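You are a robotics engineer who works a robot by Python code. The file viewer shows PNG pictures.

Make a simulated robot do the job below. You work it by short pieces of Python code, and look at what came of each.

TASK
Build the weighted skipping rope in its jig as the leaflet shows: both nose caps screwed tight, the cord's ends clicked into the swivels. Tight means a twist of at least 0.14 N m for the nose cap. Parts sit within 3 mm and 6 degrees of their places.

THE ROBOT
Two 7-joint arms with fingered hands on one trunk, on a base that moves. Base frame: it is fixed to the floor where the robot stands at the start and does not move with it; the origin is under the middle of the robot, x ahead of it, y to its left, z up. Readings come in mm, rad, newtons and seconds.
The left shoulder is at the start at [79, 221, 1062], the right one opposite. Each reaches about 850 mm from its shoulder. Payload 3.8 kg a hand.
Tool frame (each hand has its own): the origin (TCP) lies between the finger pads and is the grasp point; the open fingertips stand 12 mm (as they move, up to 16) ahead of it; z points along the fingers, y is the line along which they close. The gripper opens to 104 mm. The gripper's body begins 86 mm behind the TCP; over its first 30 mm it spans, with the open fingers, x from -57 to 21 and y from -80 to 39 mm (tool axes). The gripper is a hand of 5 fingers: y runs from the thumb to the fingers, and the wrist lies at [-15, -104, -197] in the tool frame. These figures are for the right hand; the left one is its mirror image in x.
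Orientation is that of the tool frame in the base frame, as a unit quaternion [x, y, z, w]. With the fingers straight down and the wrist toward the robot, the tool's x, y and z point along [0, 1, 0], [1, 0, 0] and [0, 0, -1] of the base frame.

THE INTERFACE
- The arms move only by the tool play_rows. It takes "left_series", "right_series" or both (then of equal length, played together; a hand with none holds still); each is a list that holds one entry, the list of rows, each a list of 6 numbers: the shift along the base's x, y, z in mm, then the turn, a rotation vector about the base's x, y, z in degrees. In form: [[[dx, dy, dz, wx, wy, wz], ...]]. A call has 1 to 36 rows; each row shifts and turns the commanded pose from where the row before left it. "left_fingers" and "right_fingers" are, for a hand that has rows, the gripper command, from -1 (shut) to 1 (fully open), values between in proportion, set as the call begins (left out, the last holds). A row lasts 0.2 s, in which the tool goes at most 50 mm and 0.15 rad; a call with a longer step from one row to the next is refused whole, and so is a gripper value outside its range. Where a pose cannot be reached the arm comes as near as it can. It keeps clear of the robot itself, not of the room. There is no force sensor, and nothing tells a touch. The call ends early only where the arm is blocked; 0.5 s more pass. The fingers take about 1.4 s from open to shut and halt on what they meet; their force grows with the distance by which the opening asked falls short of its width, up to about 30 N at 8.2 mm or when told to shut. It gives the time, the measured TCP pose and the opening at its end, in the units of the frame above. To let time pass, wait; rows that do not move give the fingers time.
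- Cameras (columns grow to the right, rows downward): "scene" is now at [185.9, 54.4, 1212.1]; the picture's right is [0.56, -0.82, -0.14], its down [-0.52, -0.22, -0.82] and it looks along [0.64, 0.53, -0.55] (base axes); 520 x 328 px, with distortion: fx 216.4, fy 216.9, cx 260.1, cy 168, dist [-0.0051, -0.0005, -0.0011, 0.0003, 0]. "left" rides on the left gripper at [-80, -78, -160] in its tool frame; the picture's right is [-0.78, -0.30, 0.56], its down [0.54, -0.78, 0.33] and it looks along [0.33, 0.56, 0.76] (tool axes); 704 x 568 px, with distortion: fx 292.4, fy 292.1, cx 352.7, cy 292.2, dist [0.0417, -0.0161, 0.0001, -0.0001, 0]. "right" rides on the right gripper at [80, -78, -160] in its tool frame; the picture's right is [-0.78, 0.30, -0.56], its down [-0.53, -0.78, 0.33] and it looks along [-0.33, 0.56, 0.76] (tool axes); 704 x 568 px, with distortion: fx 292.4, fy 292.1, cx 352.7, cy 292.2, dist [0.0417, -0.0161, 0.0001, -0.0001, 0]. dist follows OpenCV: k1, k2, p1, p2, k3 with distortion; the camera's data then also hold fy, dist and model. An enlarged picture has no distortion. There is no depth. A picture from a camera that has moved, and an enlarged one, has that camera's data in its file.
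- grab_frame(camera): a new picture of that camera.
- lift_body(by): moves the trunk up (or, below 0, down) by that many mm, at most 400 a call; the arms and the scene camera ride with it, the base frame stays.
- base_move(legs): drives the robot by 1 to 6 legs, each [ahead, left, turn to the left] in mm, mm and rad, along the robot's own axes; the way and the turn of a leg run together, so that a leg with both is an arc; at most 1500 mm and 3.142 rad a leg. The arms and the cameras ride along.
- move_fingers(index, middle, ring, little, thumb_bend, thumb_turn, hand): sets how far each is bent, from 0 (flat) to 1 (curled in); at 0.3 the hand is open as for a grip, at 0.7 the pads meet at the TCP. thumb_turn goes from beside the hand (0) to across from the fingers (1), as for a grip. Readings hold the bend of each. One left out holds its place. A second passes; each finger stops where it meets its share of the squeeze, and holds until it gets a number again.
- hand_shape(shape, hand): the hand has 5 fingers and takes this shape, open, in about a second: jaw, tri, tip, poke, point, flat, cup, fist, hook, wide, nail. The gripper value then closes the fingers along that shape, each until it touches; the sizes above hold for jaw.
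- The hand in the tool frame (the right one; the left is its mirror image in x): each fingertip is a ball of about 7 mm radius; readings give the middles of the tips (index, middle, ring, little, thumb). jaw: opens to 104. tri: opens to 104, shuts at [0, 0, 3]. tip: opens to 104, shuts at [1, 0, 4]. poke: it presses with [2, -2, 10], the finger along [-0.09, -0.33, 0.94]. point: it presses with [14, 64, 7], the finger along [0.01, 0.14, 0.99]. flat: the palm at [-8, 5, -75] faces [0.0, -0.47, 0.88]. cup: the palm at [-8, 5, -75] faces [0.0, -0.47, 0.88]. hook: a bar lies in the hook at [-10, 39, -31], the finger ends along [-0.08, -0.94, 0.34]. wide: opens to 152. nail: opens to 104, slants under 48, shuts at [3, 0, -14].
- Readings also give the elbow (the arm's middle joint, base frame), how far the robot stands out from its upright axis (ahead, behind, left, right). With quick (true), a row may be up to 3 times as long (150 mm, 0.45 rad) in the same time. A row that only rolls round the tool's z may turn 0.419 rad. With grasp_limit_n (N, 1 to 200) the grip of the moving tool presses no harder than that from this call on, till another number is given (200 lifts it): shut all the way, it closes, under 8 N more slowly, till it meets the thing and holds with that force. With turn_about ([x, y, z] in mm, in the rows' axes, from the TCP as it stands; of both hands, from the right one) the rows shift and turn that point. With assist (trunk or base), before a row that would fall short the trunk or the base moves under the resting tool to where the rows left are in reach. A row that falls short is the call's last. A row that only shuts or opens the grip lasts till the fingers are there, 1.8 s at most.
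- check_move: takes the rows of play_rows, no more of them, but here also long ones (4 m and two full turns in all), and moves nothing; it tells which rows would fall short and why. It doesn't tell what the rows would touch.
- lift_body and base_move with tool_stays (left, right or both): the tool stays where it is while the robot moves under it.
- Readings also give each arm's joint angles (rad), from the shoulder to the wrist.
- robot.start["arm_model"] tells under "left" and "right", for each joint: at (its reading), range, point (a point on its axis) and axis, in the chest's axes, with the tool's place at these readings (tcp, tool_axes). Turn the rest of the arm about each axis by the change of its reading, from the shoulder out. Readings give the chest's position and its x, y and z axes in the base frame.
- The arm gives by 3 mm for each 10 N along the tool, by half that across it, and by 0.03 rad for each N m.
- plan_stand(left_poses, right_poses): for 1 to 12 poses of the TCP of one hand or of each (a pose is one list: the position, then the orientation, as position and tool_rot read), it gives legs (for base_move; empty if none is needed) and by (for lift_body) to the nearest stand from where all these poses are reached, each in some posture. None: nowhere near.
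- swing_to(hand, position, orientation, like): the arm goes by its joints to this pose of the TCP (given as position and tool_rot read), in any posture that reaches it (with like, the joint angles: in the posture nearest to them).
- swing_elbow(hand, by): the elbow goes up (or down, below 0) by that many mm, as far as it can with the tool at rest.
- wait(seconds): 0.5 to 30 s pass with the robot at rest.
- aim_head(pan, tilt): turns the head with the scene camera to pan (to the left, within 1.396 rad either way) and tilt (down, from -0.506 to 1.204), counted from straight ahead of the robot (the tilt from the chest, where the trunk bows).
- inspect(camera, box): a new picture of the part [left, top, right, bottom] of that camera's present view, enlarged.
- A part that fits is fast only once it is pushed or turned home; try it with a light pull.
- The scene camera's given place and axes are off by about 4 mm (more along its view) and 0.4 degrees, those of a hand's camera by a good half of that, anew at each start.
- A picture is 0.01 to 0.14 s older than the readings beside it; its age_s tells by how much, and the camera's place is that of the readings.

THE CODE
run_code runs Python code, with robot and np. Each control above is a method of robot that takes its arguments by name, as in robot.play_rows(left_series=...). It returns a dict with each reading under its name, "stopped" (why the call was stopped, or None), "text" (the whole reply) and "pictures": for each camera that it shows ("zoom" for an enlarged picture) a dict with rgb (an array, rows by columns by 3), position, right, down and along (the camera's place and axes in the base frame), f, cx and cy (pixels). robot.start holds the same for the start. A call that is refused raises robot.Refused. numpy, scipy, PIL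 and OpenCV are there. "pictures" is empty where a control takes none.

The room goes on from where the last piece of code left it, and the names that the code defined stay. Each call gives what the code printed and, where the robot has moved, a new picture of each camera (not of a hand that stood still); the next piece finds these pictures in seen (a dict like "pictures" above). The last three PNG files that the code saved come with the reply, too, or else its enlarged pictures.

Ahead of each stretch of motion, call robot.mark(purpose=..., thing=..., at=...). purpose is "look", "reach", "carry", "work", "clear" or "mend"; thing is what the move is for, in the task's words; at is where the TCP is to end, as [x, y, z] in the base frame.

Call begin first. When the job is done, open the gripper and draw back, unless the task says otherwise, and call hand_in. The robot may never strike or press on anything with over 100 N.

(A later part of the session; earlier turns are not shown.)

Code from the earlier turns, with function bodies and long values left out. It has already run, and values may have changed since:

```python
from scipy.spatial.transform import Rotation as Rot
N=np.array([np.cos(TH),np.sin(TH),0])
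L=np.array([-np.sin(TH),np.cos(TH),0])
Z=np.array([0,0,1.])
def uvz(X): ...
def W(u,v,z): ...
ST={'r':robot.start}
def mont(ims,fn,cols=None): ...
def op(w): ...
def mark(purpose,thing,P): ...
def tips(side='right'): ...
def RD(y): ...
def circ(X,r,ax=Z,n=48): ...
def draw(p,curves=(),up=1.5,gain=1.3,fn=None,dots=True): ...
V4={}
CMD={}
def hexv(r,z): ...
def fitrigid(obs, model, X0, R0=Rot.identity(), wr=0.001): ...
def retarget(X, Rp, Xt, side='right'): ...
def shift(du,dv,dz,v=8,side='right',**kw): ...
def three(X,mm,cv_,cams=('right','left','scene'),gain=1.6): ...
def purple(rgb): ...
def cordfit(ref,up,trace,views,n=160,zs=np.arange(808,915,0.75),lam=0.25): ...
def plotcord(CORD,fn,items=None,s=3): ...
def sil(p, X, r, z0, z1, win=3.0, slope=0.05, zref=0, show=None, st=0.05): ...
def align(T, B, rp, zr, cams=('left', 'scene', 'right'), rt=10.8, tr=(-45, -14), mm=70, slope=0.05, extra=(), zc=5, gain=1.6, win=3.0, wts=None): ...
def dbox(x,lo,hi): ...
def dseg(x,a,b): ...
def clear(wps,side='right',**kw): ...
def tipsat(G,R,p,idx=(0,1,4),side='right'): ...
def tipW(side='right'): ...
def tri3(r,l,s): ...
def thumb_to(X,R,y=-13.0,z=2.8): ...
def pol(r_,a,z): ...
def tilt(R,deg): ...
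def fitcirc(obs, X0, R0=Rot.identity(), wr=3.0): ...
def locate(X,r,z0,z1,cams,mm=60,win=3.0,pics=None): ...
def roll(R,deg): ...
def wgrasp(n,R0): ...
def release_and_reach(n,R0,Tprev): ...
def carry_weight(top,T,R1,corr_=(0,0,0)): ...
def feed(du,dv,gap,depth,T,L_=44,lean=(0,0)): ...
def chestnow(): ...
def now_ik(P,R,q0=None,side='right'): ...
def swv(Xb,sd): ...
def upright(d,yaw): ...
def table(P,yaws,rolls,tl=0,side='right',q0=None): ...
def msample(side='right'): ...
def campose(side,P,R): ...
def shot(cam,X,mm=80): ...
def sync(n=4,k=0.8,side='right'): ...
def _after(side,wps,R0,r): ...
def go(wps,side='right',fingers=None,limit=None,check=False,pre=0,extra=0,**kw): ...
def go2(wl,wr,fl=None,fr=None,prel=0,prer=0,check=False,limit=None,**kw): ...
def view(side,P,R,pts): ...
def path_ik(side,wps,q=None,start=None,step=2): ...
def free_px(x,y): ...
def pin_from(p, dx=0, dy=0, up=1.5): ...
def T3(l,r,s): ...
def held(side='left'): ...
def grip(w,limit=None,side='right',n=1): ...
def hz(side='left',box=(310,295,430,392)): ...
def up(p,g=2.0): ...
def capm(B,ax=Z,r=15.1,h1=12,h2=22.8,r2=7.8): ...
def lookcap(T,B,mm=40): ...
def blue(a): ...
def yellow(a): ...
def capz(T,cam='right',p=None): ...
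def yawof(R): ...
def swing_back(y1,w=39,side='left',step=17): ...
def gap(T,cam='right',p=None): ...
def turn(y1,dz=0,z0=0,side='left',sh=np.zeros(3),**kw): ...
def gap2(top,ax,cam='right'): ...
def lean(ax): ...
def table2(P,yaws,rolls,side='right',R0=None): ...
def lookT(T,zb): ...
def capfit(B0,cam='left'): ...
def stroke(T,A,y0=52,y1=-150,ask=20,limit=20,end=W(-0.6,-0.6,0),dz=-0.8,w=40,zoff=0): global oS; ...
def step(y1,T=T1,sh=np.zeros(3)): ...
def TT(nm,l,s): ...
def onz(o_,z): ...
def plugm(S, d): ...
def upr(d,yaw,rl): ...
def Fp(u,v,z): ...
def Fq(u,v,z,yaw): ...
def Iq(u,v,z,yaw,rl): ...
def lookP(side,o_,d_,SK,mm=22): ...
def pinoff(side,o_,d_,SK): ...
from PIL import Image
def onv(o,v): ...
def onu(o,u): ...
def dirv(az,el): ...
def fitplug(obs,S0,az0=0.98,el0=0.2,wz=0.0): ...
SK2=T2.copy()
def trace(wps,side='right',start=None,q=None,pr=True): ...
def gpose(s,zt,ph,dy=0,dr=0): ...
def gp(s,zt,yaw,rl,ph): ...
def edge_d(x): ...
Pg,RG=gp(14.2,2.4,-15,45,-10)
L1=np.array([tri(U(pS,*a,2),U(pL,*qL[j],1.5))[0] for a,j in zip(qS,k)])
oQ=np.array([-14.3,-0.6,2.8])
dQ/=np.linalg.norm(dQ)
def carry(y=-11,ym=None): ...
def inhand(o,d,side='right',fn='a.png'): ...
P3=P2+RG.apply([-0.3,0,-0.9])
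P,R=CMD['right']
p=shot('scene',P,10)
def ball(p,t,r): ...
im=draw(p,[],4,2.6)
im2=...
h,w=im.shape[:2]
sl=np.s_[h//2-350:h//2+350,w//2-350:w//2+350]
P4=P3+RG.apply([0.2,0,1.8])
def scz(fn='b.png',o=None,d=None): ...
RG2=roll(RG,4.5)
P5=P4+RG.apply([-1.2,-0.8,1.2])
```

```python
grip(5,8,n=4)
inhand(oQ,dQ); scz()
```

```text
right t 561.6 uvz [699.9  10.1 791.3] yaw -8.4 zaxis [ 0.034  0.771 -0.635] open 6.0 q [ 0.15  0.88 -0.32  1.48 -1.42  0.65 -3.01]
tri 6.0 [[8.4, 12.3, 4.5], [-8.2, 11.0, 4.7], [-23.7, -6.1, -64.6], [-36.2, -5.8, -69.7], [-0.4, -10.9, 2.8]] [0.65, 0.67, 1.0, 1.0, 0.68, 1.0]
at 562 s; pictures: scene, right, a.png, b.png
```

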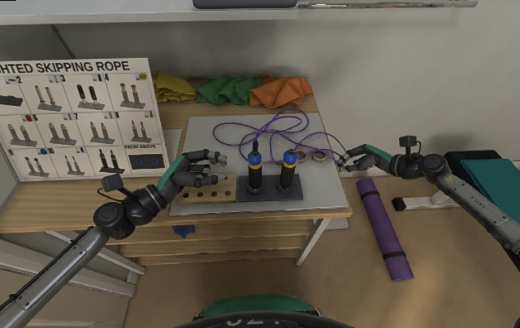

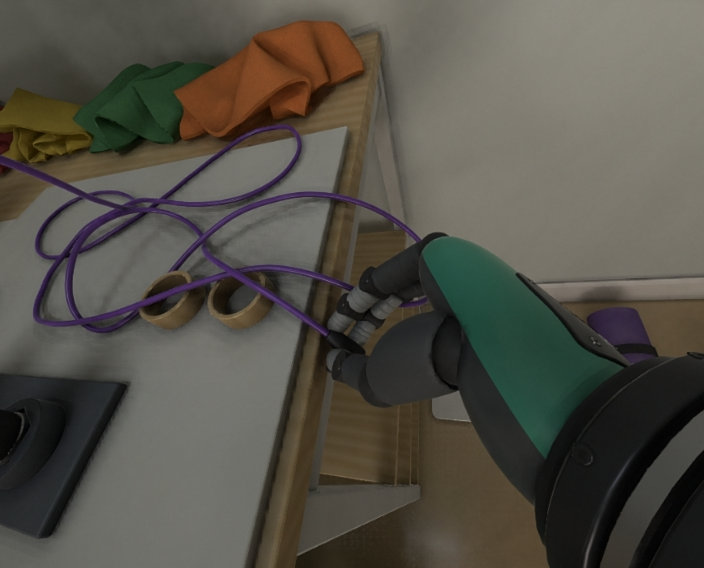

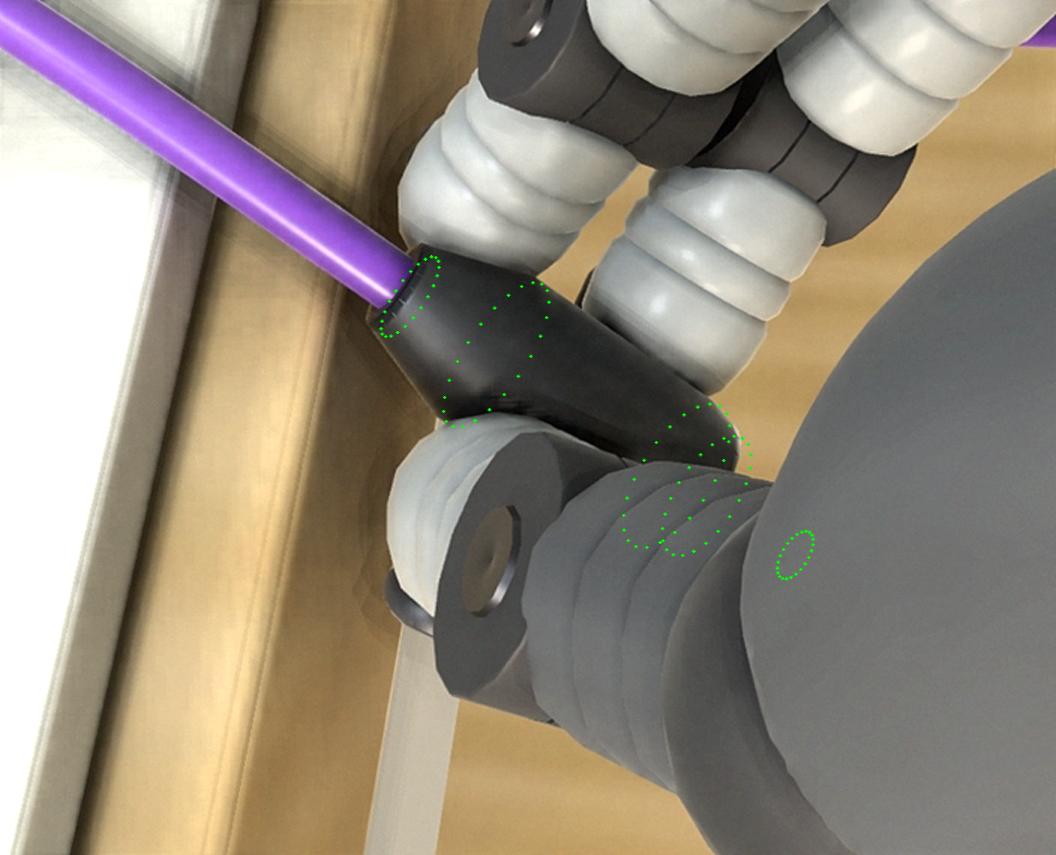

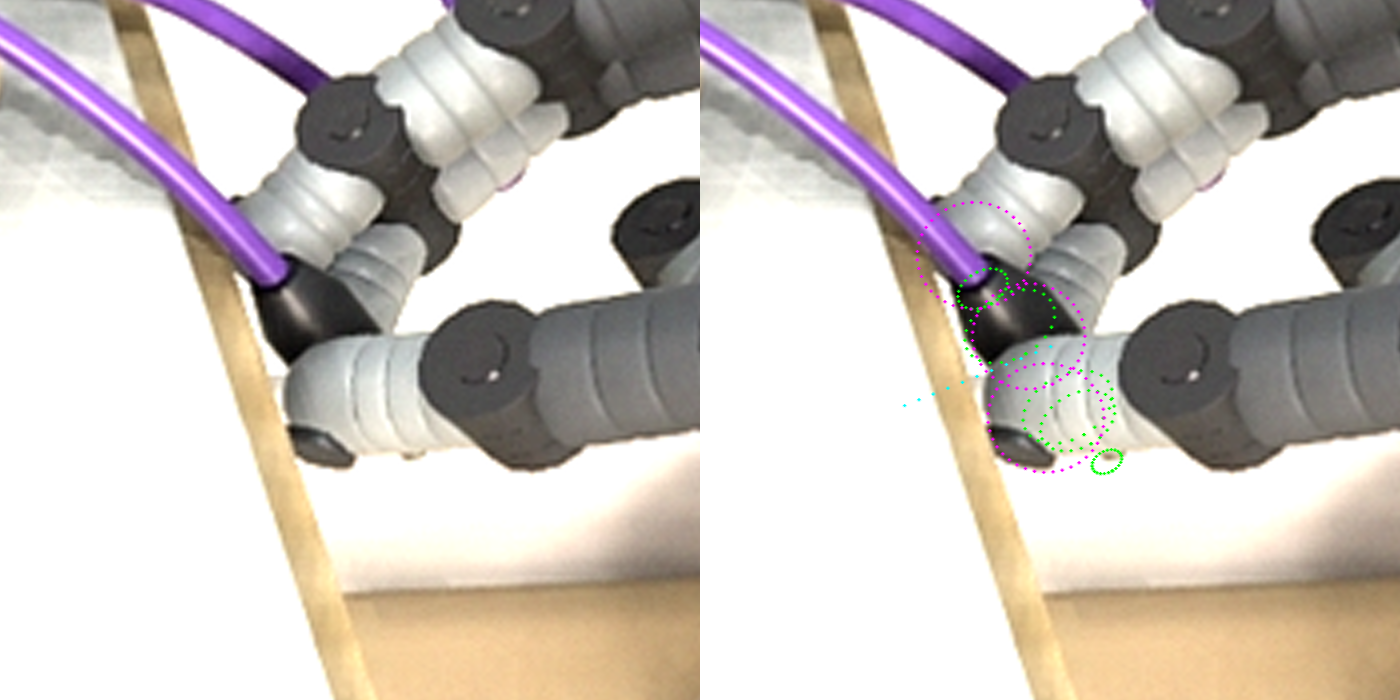

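```python
oQ=np.array([-13.0,0.3,2.8]); dQ=np.array([1.,0.03,0.01]); dQ/=np.linalg.norm(dQ)
RF=upr(dQ,-10,90); HV=SK2+[0,0,9+8]-RF.apply(oQ); print(uvz(HV))
wp=[(W(692,0,823),tilt(roll(RD(-11),43),-6),25),(W(660,32,900),roll(RD(-6),45)),(W(622,88,980),roll(RD(-9),68)),(W(598,146,1018),roll(RD(-10),87)),(HV+W(-5,-10,8)-W(0,0,0),RF,30),(HV,None,15)]
trace(wp,pr=False); go(wp,check=True); clear(wp)
mark('carry','second cord end to its swivel',HV)
go(wp); tips('right')
lookP('right',oQ,dQ,SK2)
```

```text
[623.1 193.2 996.8]
min margin 0.02 max step 0.18 [-0.28  0.34  0.01  2.17 -1.5   0.59 -2.83]
14 rows: every row is in reach
clearance {'shelf': 237, 'tray': 259, 'leaflet': 365, 'handles': 12, 'other': 163, 'mat': -38}
right t 564.9 uvz [623.1 194.3 996.6] yaw -10.0 zaxis [0.173 0.985 0.01 ] open 6.6 q [-0.28  0.56 -0.09  2.17 -1.32  0.4  -2.9 ]
  read-cmd [-0.   1.1 -0.2] [0.01 0.16 0.04]
tri 6.6 [[9.2, 11.3, 4.9], [-8.6, 11.8, 3.4], [-25.1, -6.7, -61.8], [-35.9, -7.3, -67.9], [-0.1, -12.3, 3.1]] [0.66, 0.67, 1.0, 1.0, 0.67, 1.0]
at 565 s; pictures: scene, right, a.png, b.png, c.png
```

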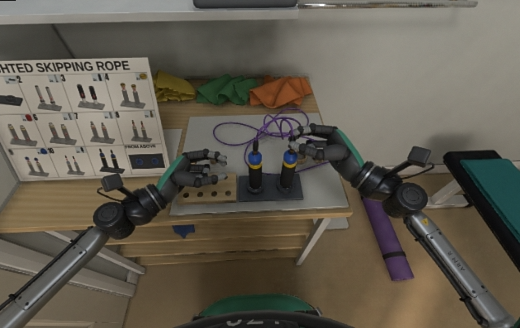

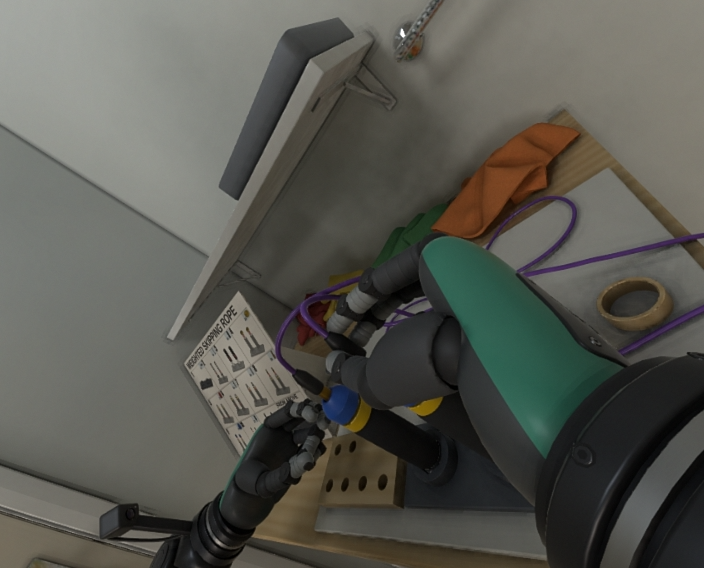

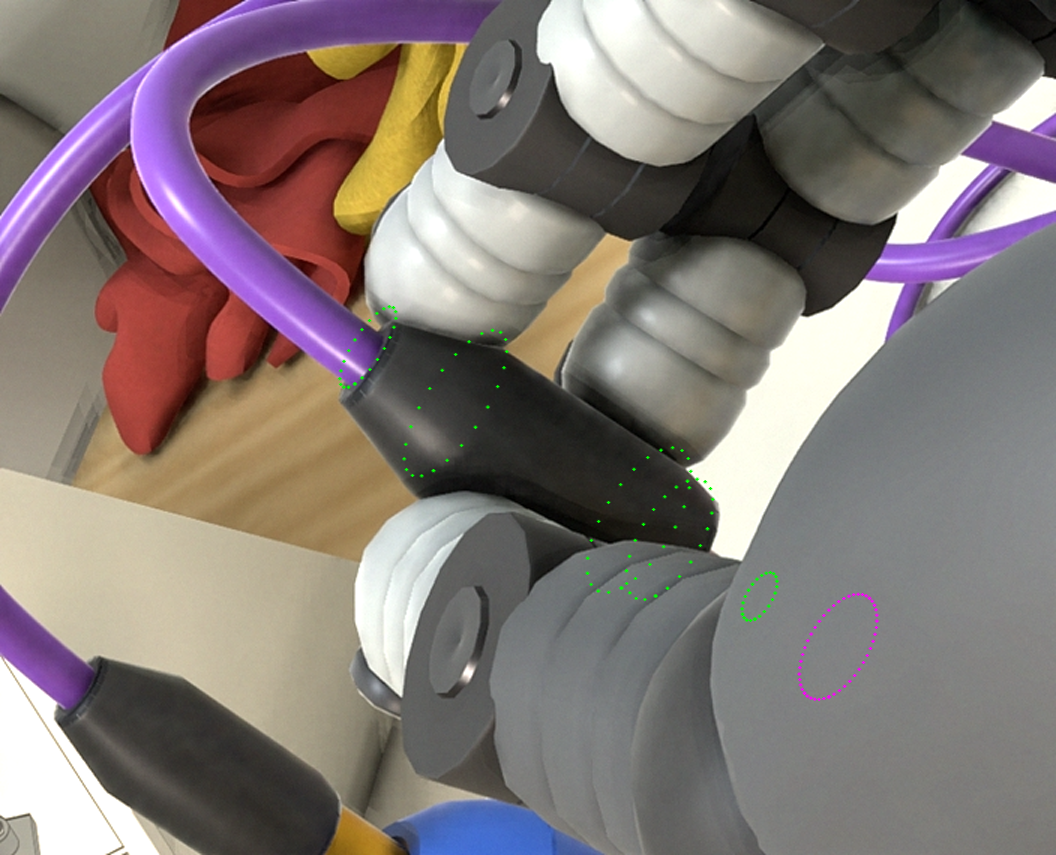

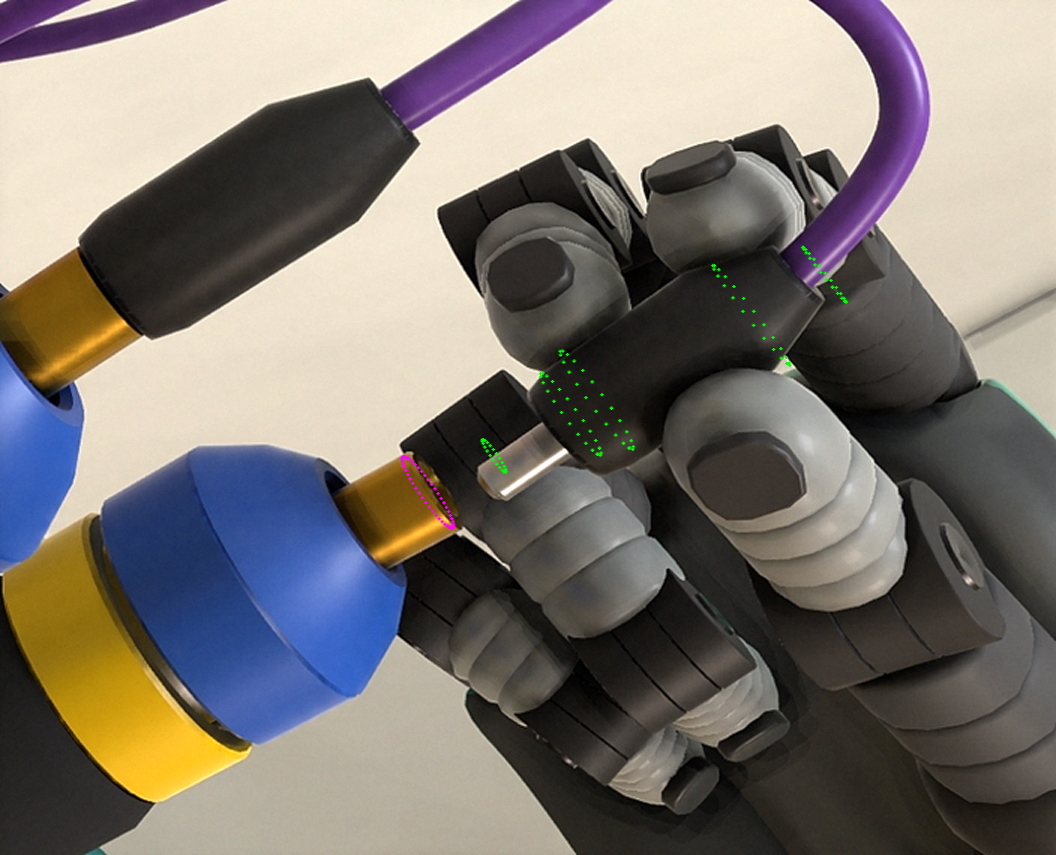

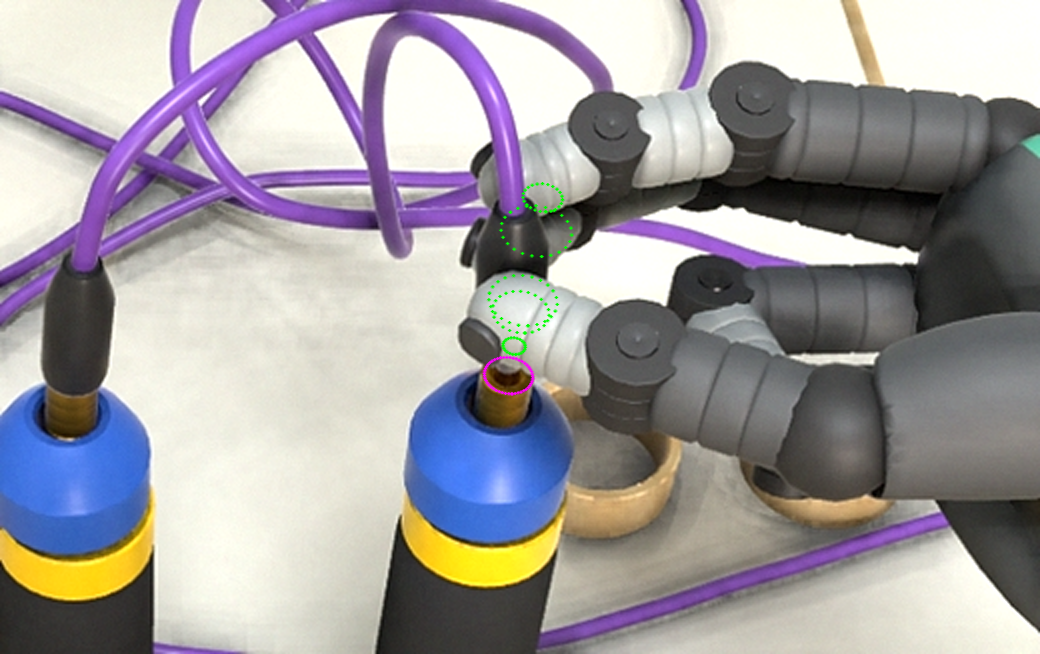

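```python
A=T3((800,270),(369,361),(515,212)); B=T3((800,270),None,(515,212)); C_=T3((490,482),None,(508,362)); D_=T3((437,492),None,(508,377))
for n,x in (('rear3',A),('rear',B),('tip',C_),('sock',D_)): print(n,uvz(x[0]),x[1])
VV=dict(V4)
p=shot('scene',SK2+[0,0,18],10); V4['sz']=p; im=draw(p,[],4,2.3); h,w=im.shape[:2]; Image.fromarray(im[h//2-400:h//2+400,w//2-400:w//2+400]).save('a.png'); print(h//2-400,w//2-400)
p=shot('scene',W(740,180,870),260); draw(p,[],2.5,1.6,fn='b.png');
```

```text
rear3 [ 624.7  199.7 1009.9] [0.7, 1.0, 1.3]
rear [ 623.7  200.6 1010.2] [0.7, 0.7]
tip [621.7 197.2 973.2] [0.1, 0.1]
sock [623.5 196.3 967.6] [0.2, 0.2]
254 640
at 565 s; pictures: a.png, b.png
```

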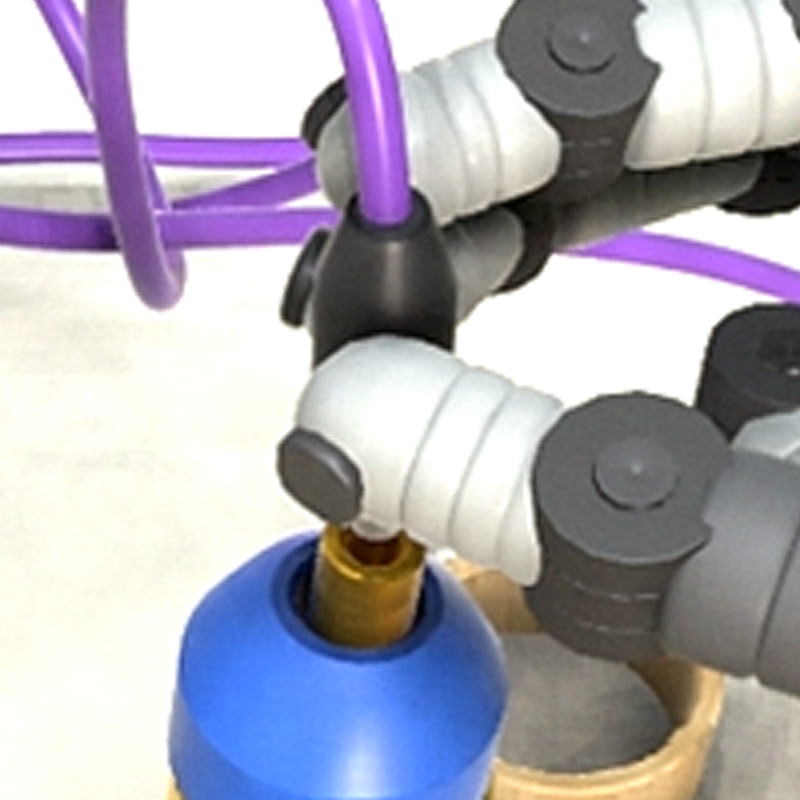

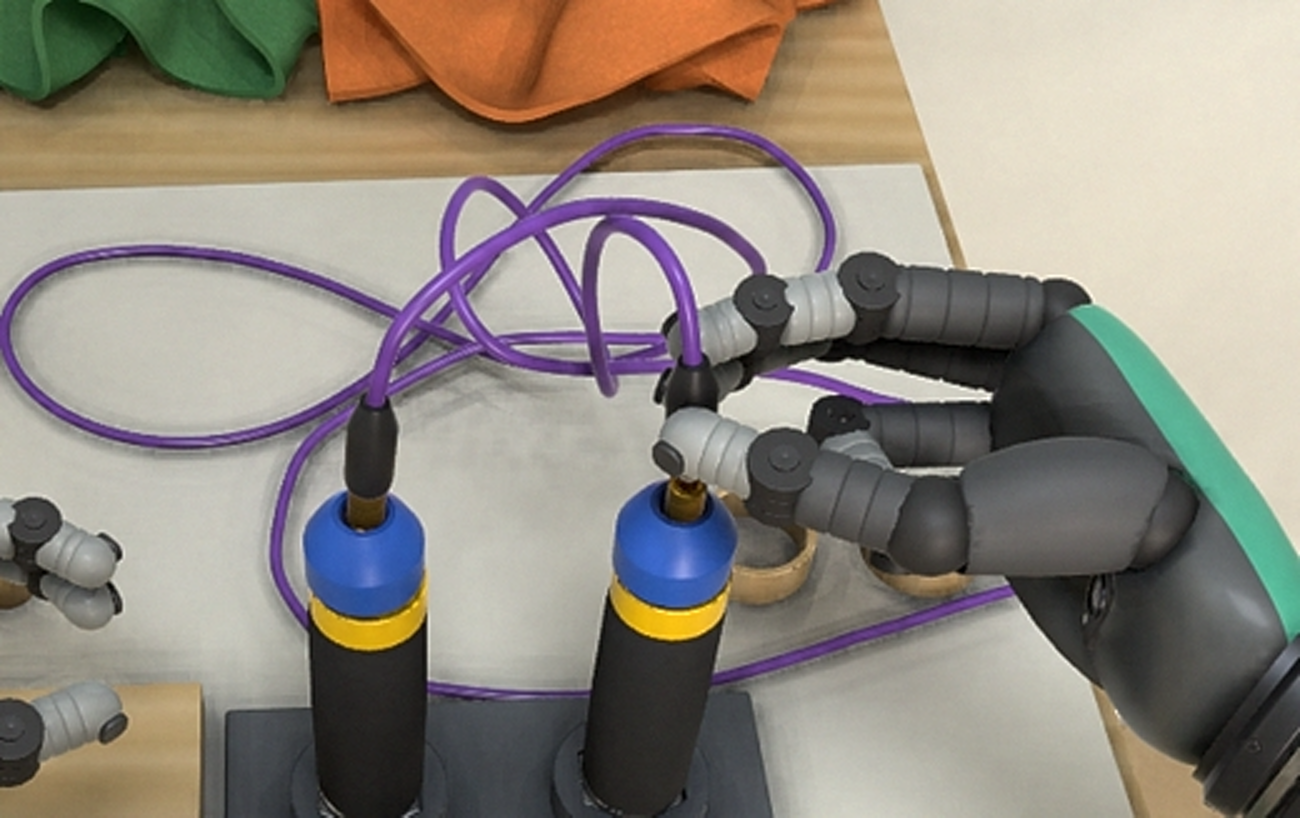

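```python
P,R=CMD['right']
tipP=W(621.7,196.9,973.2); dd=(W(623.7,200.5,1010.2)-tipP); dd/=np.linalg.norm(dd); SKm=W(623.5,196.3,967.6)
oQ=R.inv().apply(tipP+dd*9-P); dQ=R.inv().apply(dd); print(oQ,dQ)
a=np.cross(dd,Z); dR=Rot.from_rotvec(a/np.linalg.norm(a)*np.arcsin(np.linalg.norm(a))*0.95); RF=dR*R
P2=SKm+[0,0,9+2.2]-RF.apply(oQ); print(uvz(P2),uvz(P))
go([(P2,RF,10)],check=True)
mark('carry','second cord end to its swivel',P2)
go([(P2,RF,10)]); tips('right')
lookP('right',oQ,dQ,SKm)
```

```text
[-14.59644417  -2.14051749   4.15962593] [0.99123814 0.06588341 0.11448286]
[623.7 190.4 993. ] [623.1 193.2 996.8]
3 rows: every row is in reach
right t 566.0 uvz [622.8 191.8 994.7] yaw -10.3 zaxis [0.171 0.979 0.11 ] open 6.3 q [-0.28  0.12  0.09  2.09 -1.42  0.77 -3.02]
  read-cmd [-0.9  1.4  1.7] [ 0.05 -0.03 -0.05]
tri 6.3 [[9.3, 10.1, 3.9], [-8.6, 11.8, 3.4], [-24.4, -4.2, -63.0], [-35.9, -7.3, -67.9], [-0.1, -12.3, 3.1]] [0.67, 0.68, 1.0, 1.0, 0.68, 1.0]
at 566 s; pictures: scene, right, a.png, b.png, c.png
```

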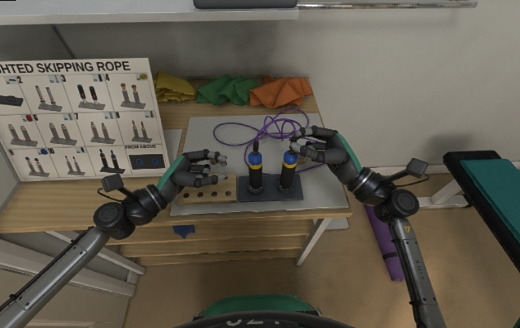

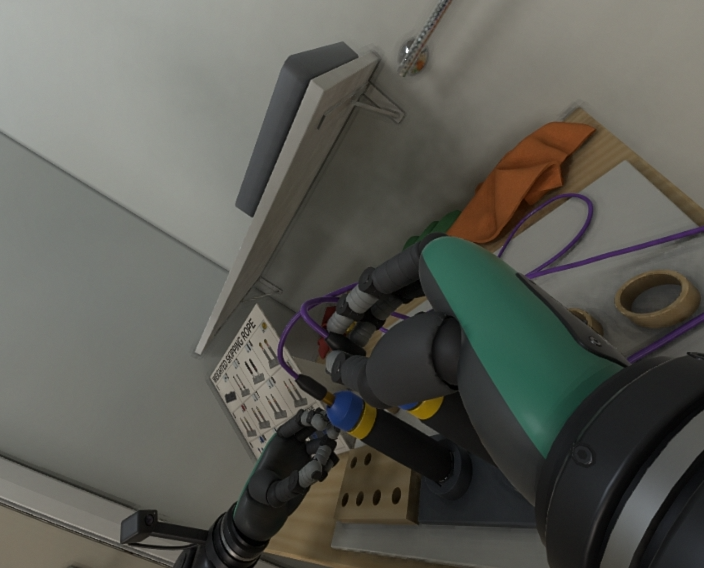

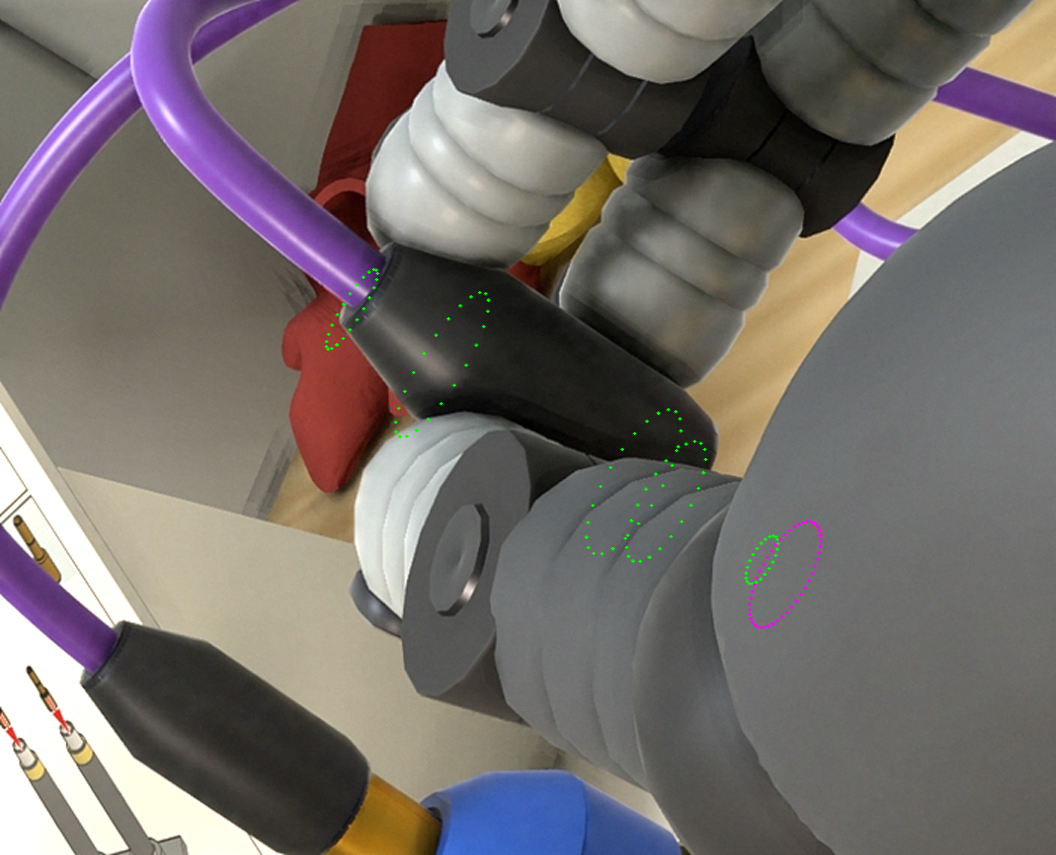

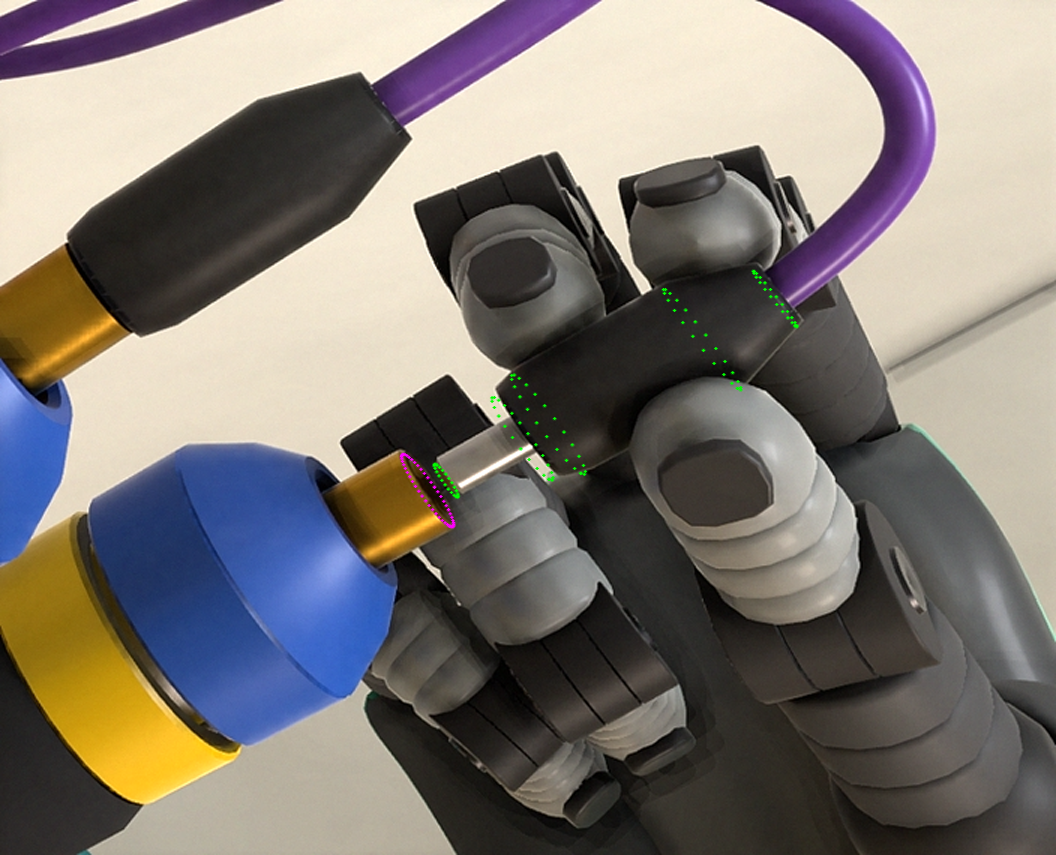

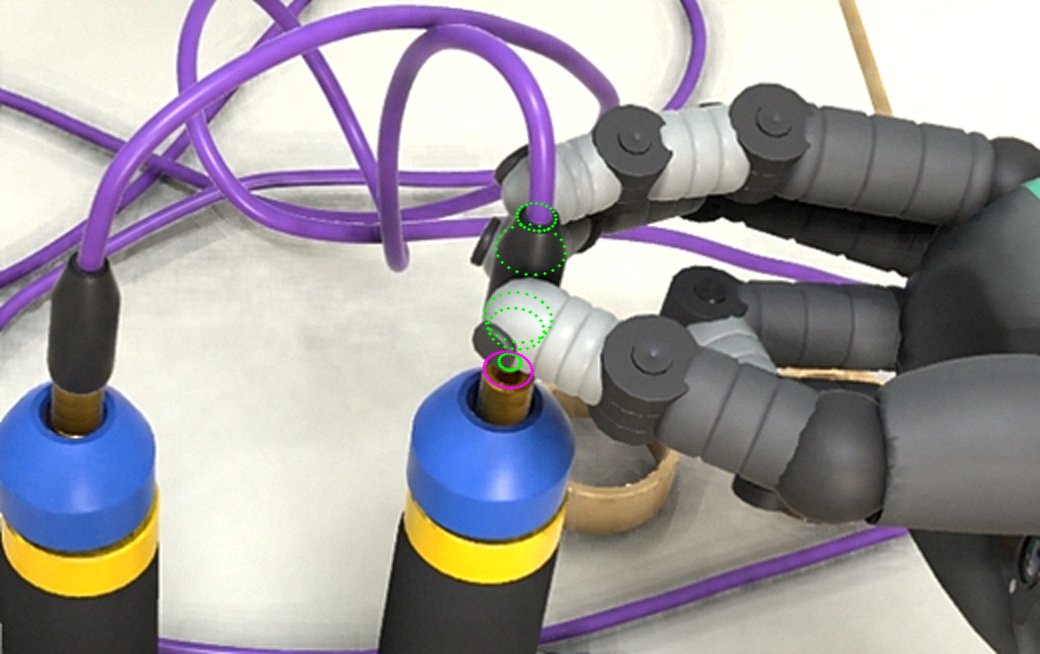

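```python
P,R=CMD['right']
go([(P+[0,0,-24],None,5)],check=True)
P2=P+[0,0,-5.0]
mark('work','second cord end into the swivel',P2)
go([(P2,None,4)]); tips('right')
lookP('right',oQ,dQ,SKm)
```

```text
7 rows: right hand would fall short: row 4, 5, 6 (row 4: joint 7 at its end (1 is at the shoulder); short by 5.0 mm and 0.017 rad; another posture of the arm reaches the last pose; with assist the robot looks for a place from which the rows are in reach)
right fingertips at the last pose, as now bent (base frame): [[574.0, 330.0, 979.0], [576.0, 332.0, 961.0], [565.0, 267.0, 937.0], [563.0, 263.0, 925.0], [553.0, 329.0, 969.0]]
right t 567.0 uvz [624.5 192.  988.1] yaw -10.3 zaxis [0.171 0.979 0.11 ] open 6.2 q [-0.26 -0.03  0.15  2.08 -1.51  0.89 -3.02]
  read-cmd [0.8 1.6 0.1] [ 0.05 -0.03 -0.05]
tri 6.2 [[9.5, 10.5, 3.8], [-8.6, 11.8, 3.4], [-24.4, -4.2, -63.0], [-35.9, -7.3, -67.9], [1.3, -12.2, 2.7]] [0.67, 0.67, 1.0, 1.0, 0.68, 1.0]
at 567 s; pictures: scene, right, a.png, b.png, c.png
```

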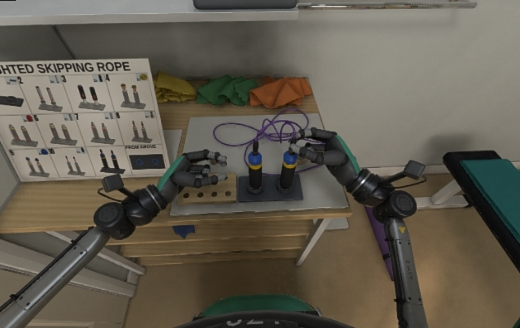

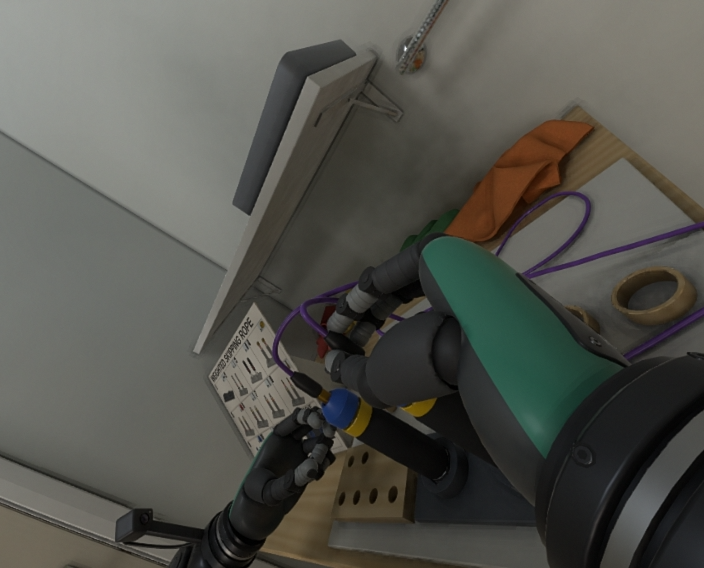

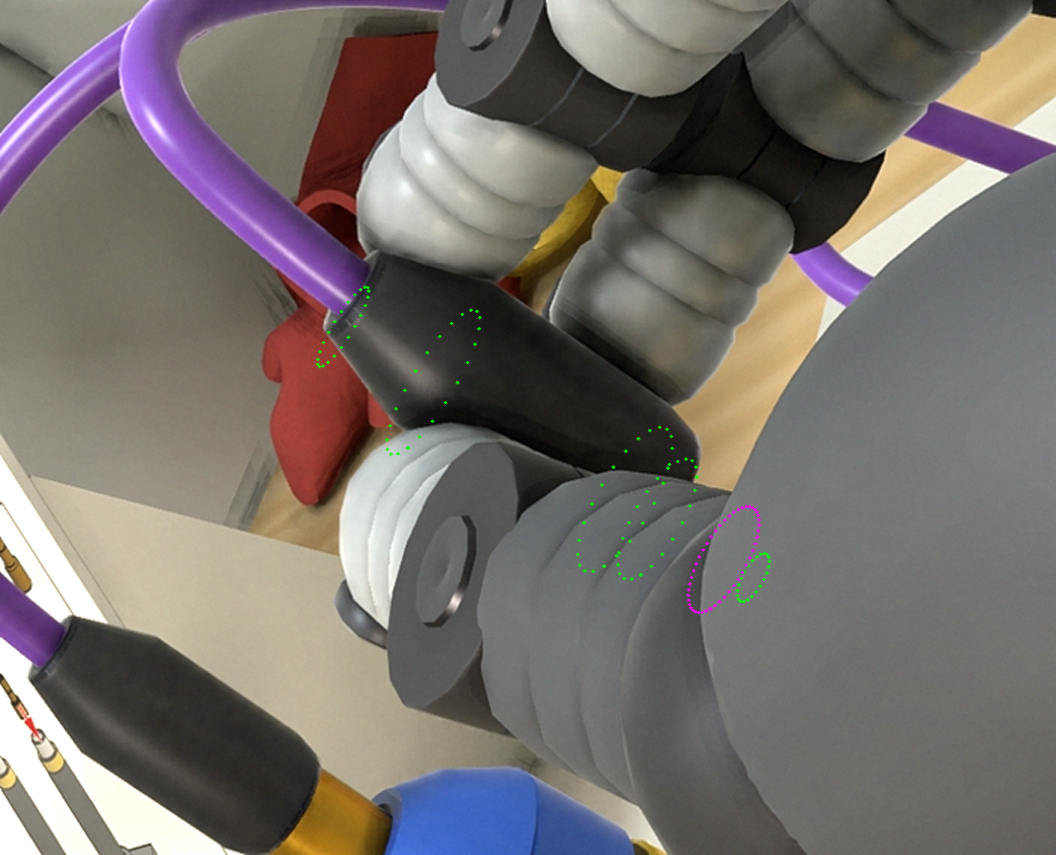

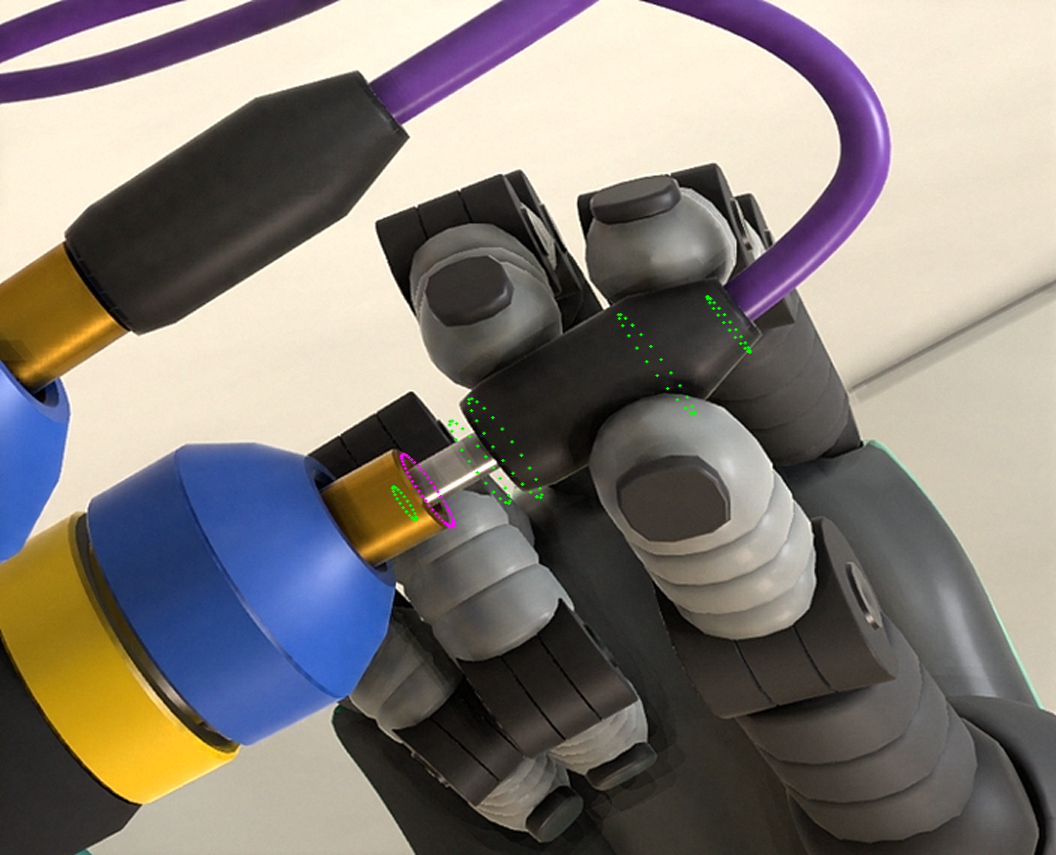

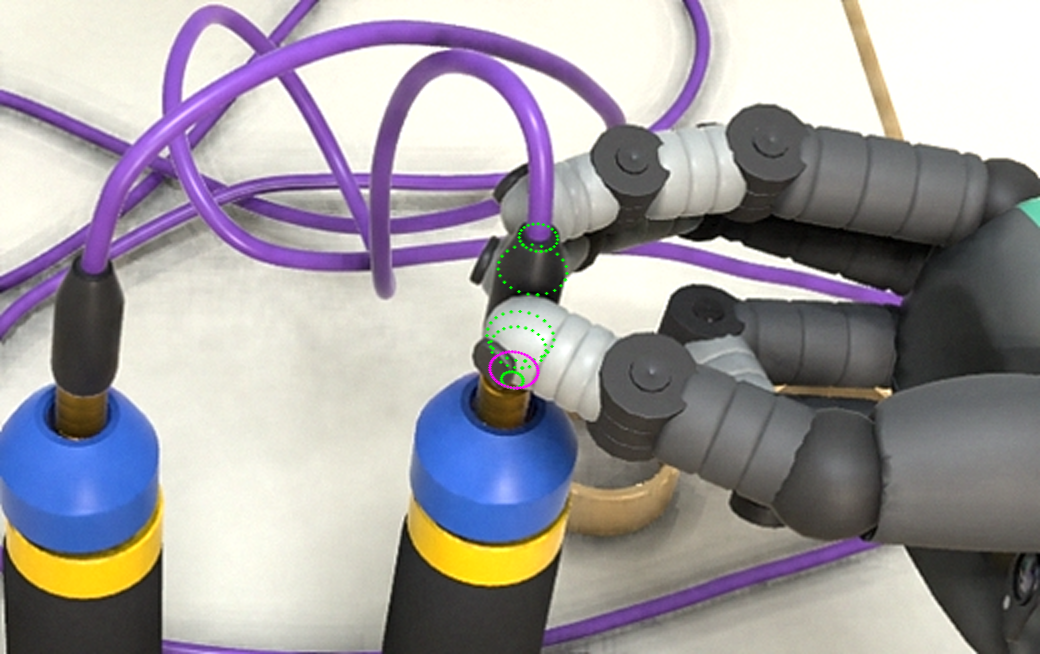

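```python
P,R=CMD['right']; Sx=P+R.apply(oQ)
def yawed(deg,dz=0,dv=0,du=0):
    Rn=Rot.from_rotvec(Z*np.radians(deg))*R; return Sx+dz*Z+dv*L+du*N-Rn.apply(oQ),Rn
for dg in (-15,-8,0,8,15,22):
    w_=[yawed(dg),(yawed(dg,-22)[0],None,6)] if dg else [(yawed(0,-22)[0],None,6)]
    print(dg,end=' '); trace(w_,pr=False); go(w_,check=True)
r=ST['r']; print(uvz(np.array(r['right_elbow'])) if 'right_elbow' in r else [k for k in r if 'elb' in k], uvz(np.array(r['chest position'])))
```

```text
-15 min margin -0.22 max step 0.11 [-0.41 -0.16  0.1   2.13 -1.52  0.66 -3.  ]
8 rows: right hand would fall short: row 2, 3, 5, 6 (row 2: joint 7 at its end (1 is at the shoulder); short by 1.0 mm and 0.087 rad; another posture of the arm reaches the last pose; with assist the robot looks for a place from which the rows are in reach)
right fingertips at the last pose, as now bent (base frame): [[574.0, 327.0, 976.0], [575.0, 329.0, 958.0], [548.0, 269.0, 934.0], [545.0, 265.0, 922.0], [552.0, 332.0, 967.0]]
-8 min margin -0.15 max step 0.10 [-0.34 -0.09  0.13  2.08 -1.5   0.77 -3.  ]
7 rows: right hand would fall short: row 2, 4, 6 (row 2: joint 7 at its end (1 is at the shoulder); short by 1.0 mm and 0.07 rad; another posture of the arm reaches the last pose; with assist the robot looks for a place from which the rows are in reach)
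right fingertips at the last pose, as now bent (base frame): [[575.0, 329.0, 976.0], [576.0, 331.0, 958.0], [555.0, 267.0, 934.0], [554.0, 264.0, 922.0], [552.0, 331.0, 967.0]]
0 min margin -0.10 max step 0.07 [-0.26 -0.04  0.16  2.01 -1.47  0.91 -3.  ]
5 rows: right hand would fall short: row 2, 3, 5 (row 2: joint 7 at its end (1 is at the shoulder); short by 5.0 mm and 0.0 rad; another posture of the arm reaches the last pose; with assist the robot looks for a place from which the rows are in reach)
right fingertips at the last pose, as now bent (base frame): [[575.0, 330.0, 976.0], [576.0, 332.0, 958.0], [565.0, 267.0, 934.0], [563.0, 263.0, 923.0], [552.0, 329.0, 967.0]]
8 min margin -0.07 max step 0.09 [-0.16  0.01  0.18  1.92 -1.44  1.06 -3.  ]
7 rows: right hand would fall short: row 5, 6 (row 5: joint 7 at its end (1 is at the shoulder); short by 5.0 mm and 0.0 rad; another posture of the arm reaches the last pose; with assist the robot looks for a place from which the rows are in reach)
right fingertips at the last pose, as now bent (base frame): [[575.0, 332.0, 976.0], [576.0, 334.0, 958.0], [574.0, 268.0, 934.0], [573.0, 264.0, 922.0], [553.0, 328.0, 967.0]]
15 min margin -0.05 max step 0.11 [-0.08  0.04  0.19  1.84 -1.42  1.18 -3.  ]
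8 rows: every row is in reach
22 min margin -0.04 max step 0.13 [ 0.01  0.06  0.19  1.75 -1.4   1.3  -3.  ]
9 rows: every row is in reach
[160.   73.6 920. ] [ 196.1  287.9 1208.7]
at 567 s; pictures: scene
```

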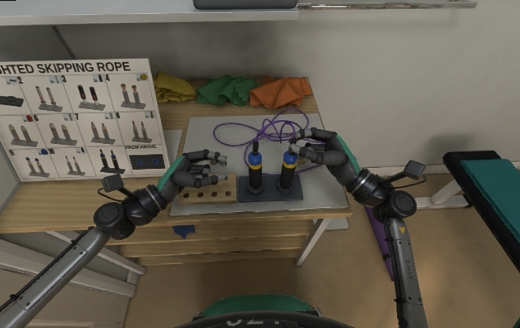

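```python
K=np.array([(8.5,24,-12),(8.5,45,-35),(8,55,-58),(8,60,-80),(-9,45,-35),(-9,60,-80),(-25,50,-45)])
for dg in (0,15,19):
    for dz in (0,-12):
        P_,R_=yawed(dg,dz); X=P_+R_.apply(K); print(dg,dz,np.linalg.norm(X[:,None]-L1[None],axis=2).min(1).round(0)-12)
P2,RF2=yawed(18,-0.8,dv=-0.8)
mark('work','second cord end into the swivel',P2)
go([(P2,RF2,10)],w=0.1); tips('right')
lookP('right',oQ,dQ,SKm)
```

```text
0 0 [33. 35. 50. 67. 35. 63. 40.]
0 -12 [37. 36. 48. 66. 39. 63. 45.]
15 0 [26. 20. 30. 44. 20. 39. 23.]
15 -12 [31. 20. 27. 42. 25. 38. 29.]
19 0 [24. 15. 24. 38. 16. 32. 20.]
19 -12 [29. 16. 21. 35. 23. 31. 26.]
right t 568.4 uvz [624.6 190.4 988.2] yaw 7.9 zaxis [-0.144  0.984  0.107] open 6.3 q [-0.06  0.23  0.08  1.87 -1.28  1.07 -3.  ]
  read-cmd [-0.9  0.4  1. ] [-0.05 -0.18  0.2 ]
tri 6.3 [[8.9, 10.3, 5.2], [-7.8, 10.8, 4.4], [-25.3, -4.9, -62.4], [-37.2, -7.5, -67.5], [-0.3, -12.0, 3.6]] [0.66, 0.67, 0.99, 1.0, 0.67, 1.0]
at 569 s; pictures: scene, right, a.png, b.png, c.png
```

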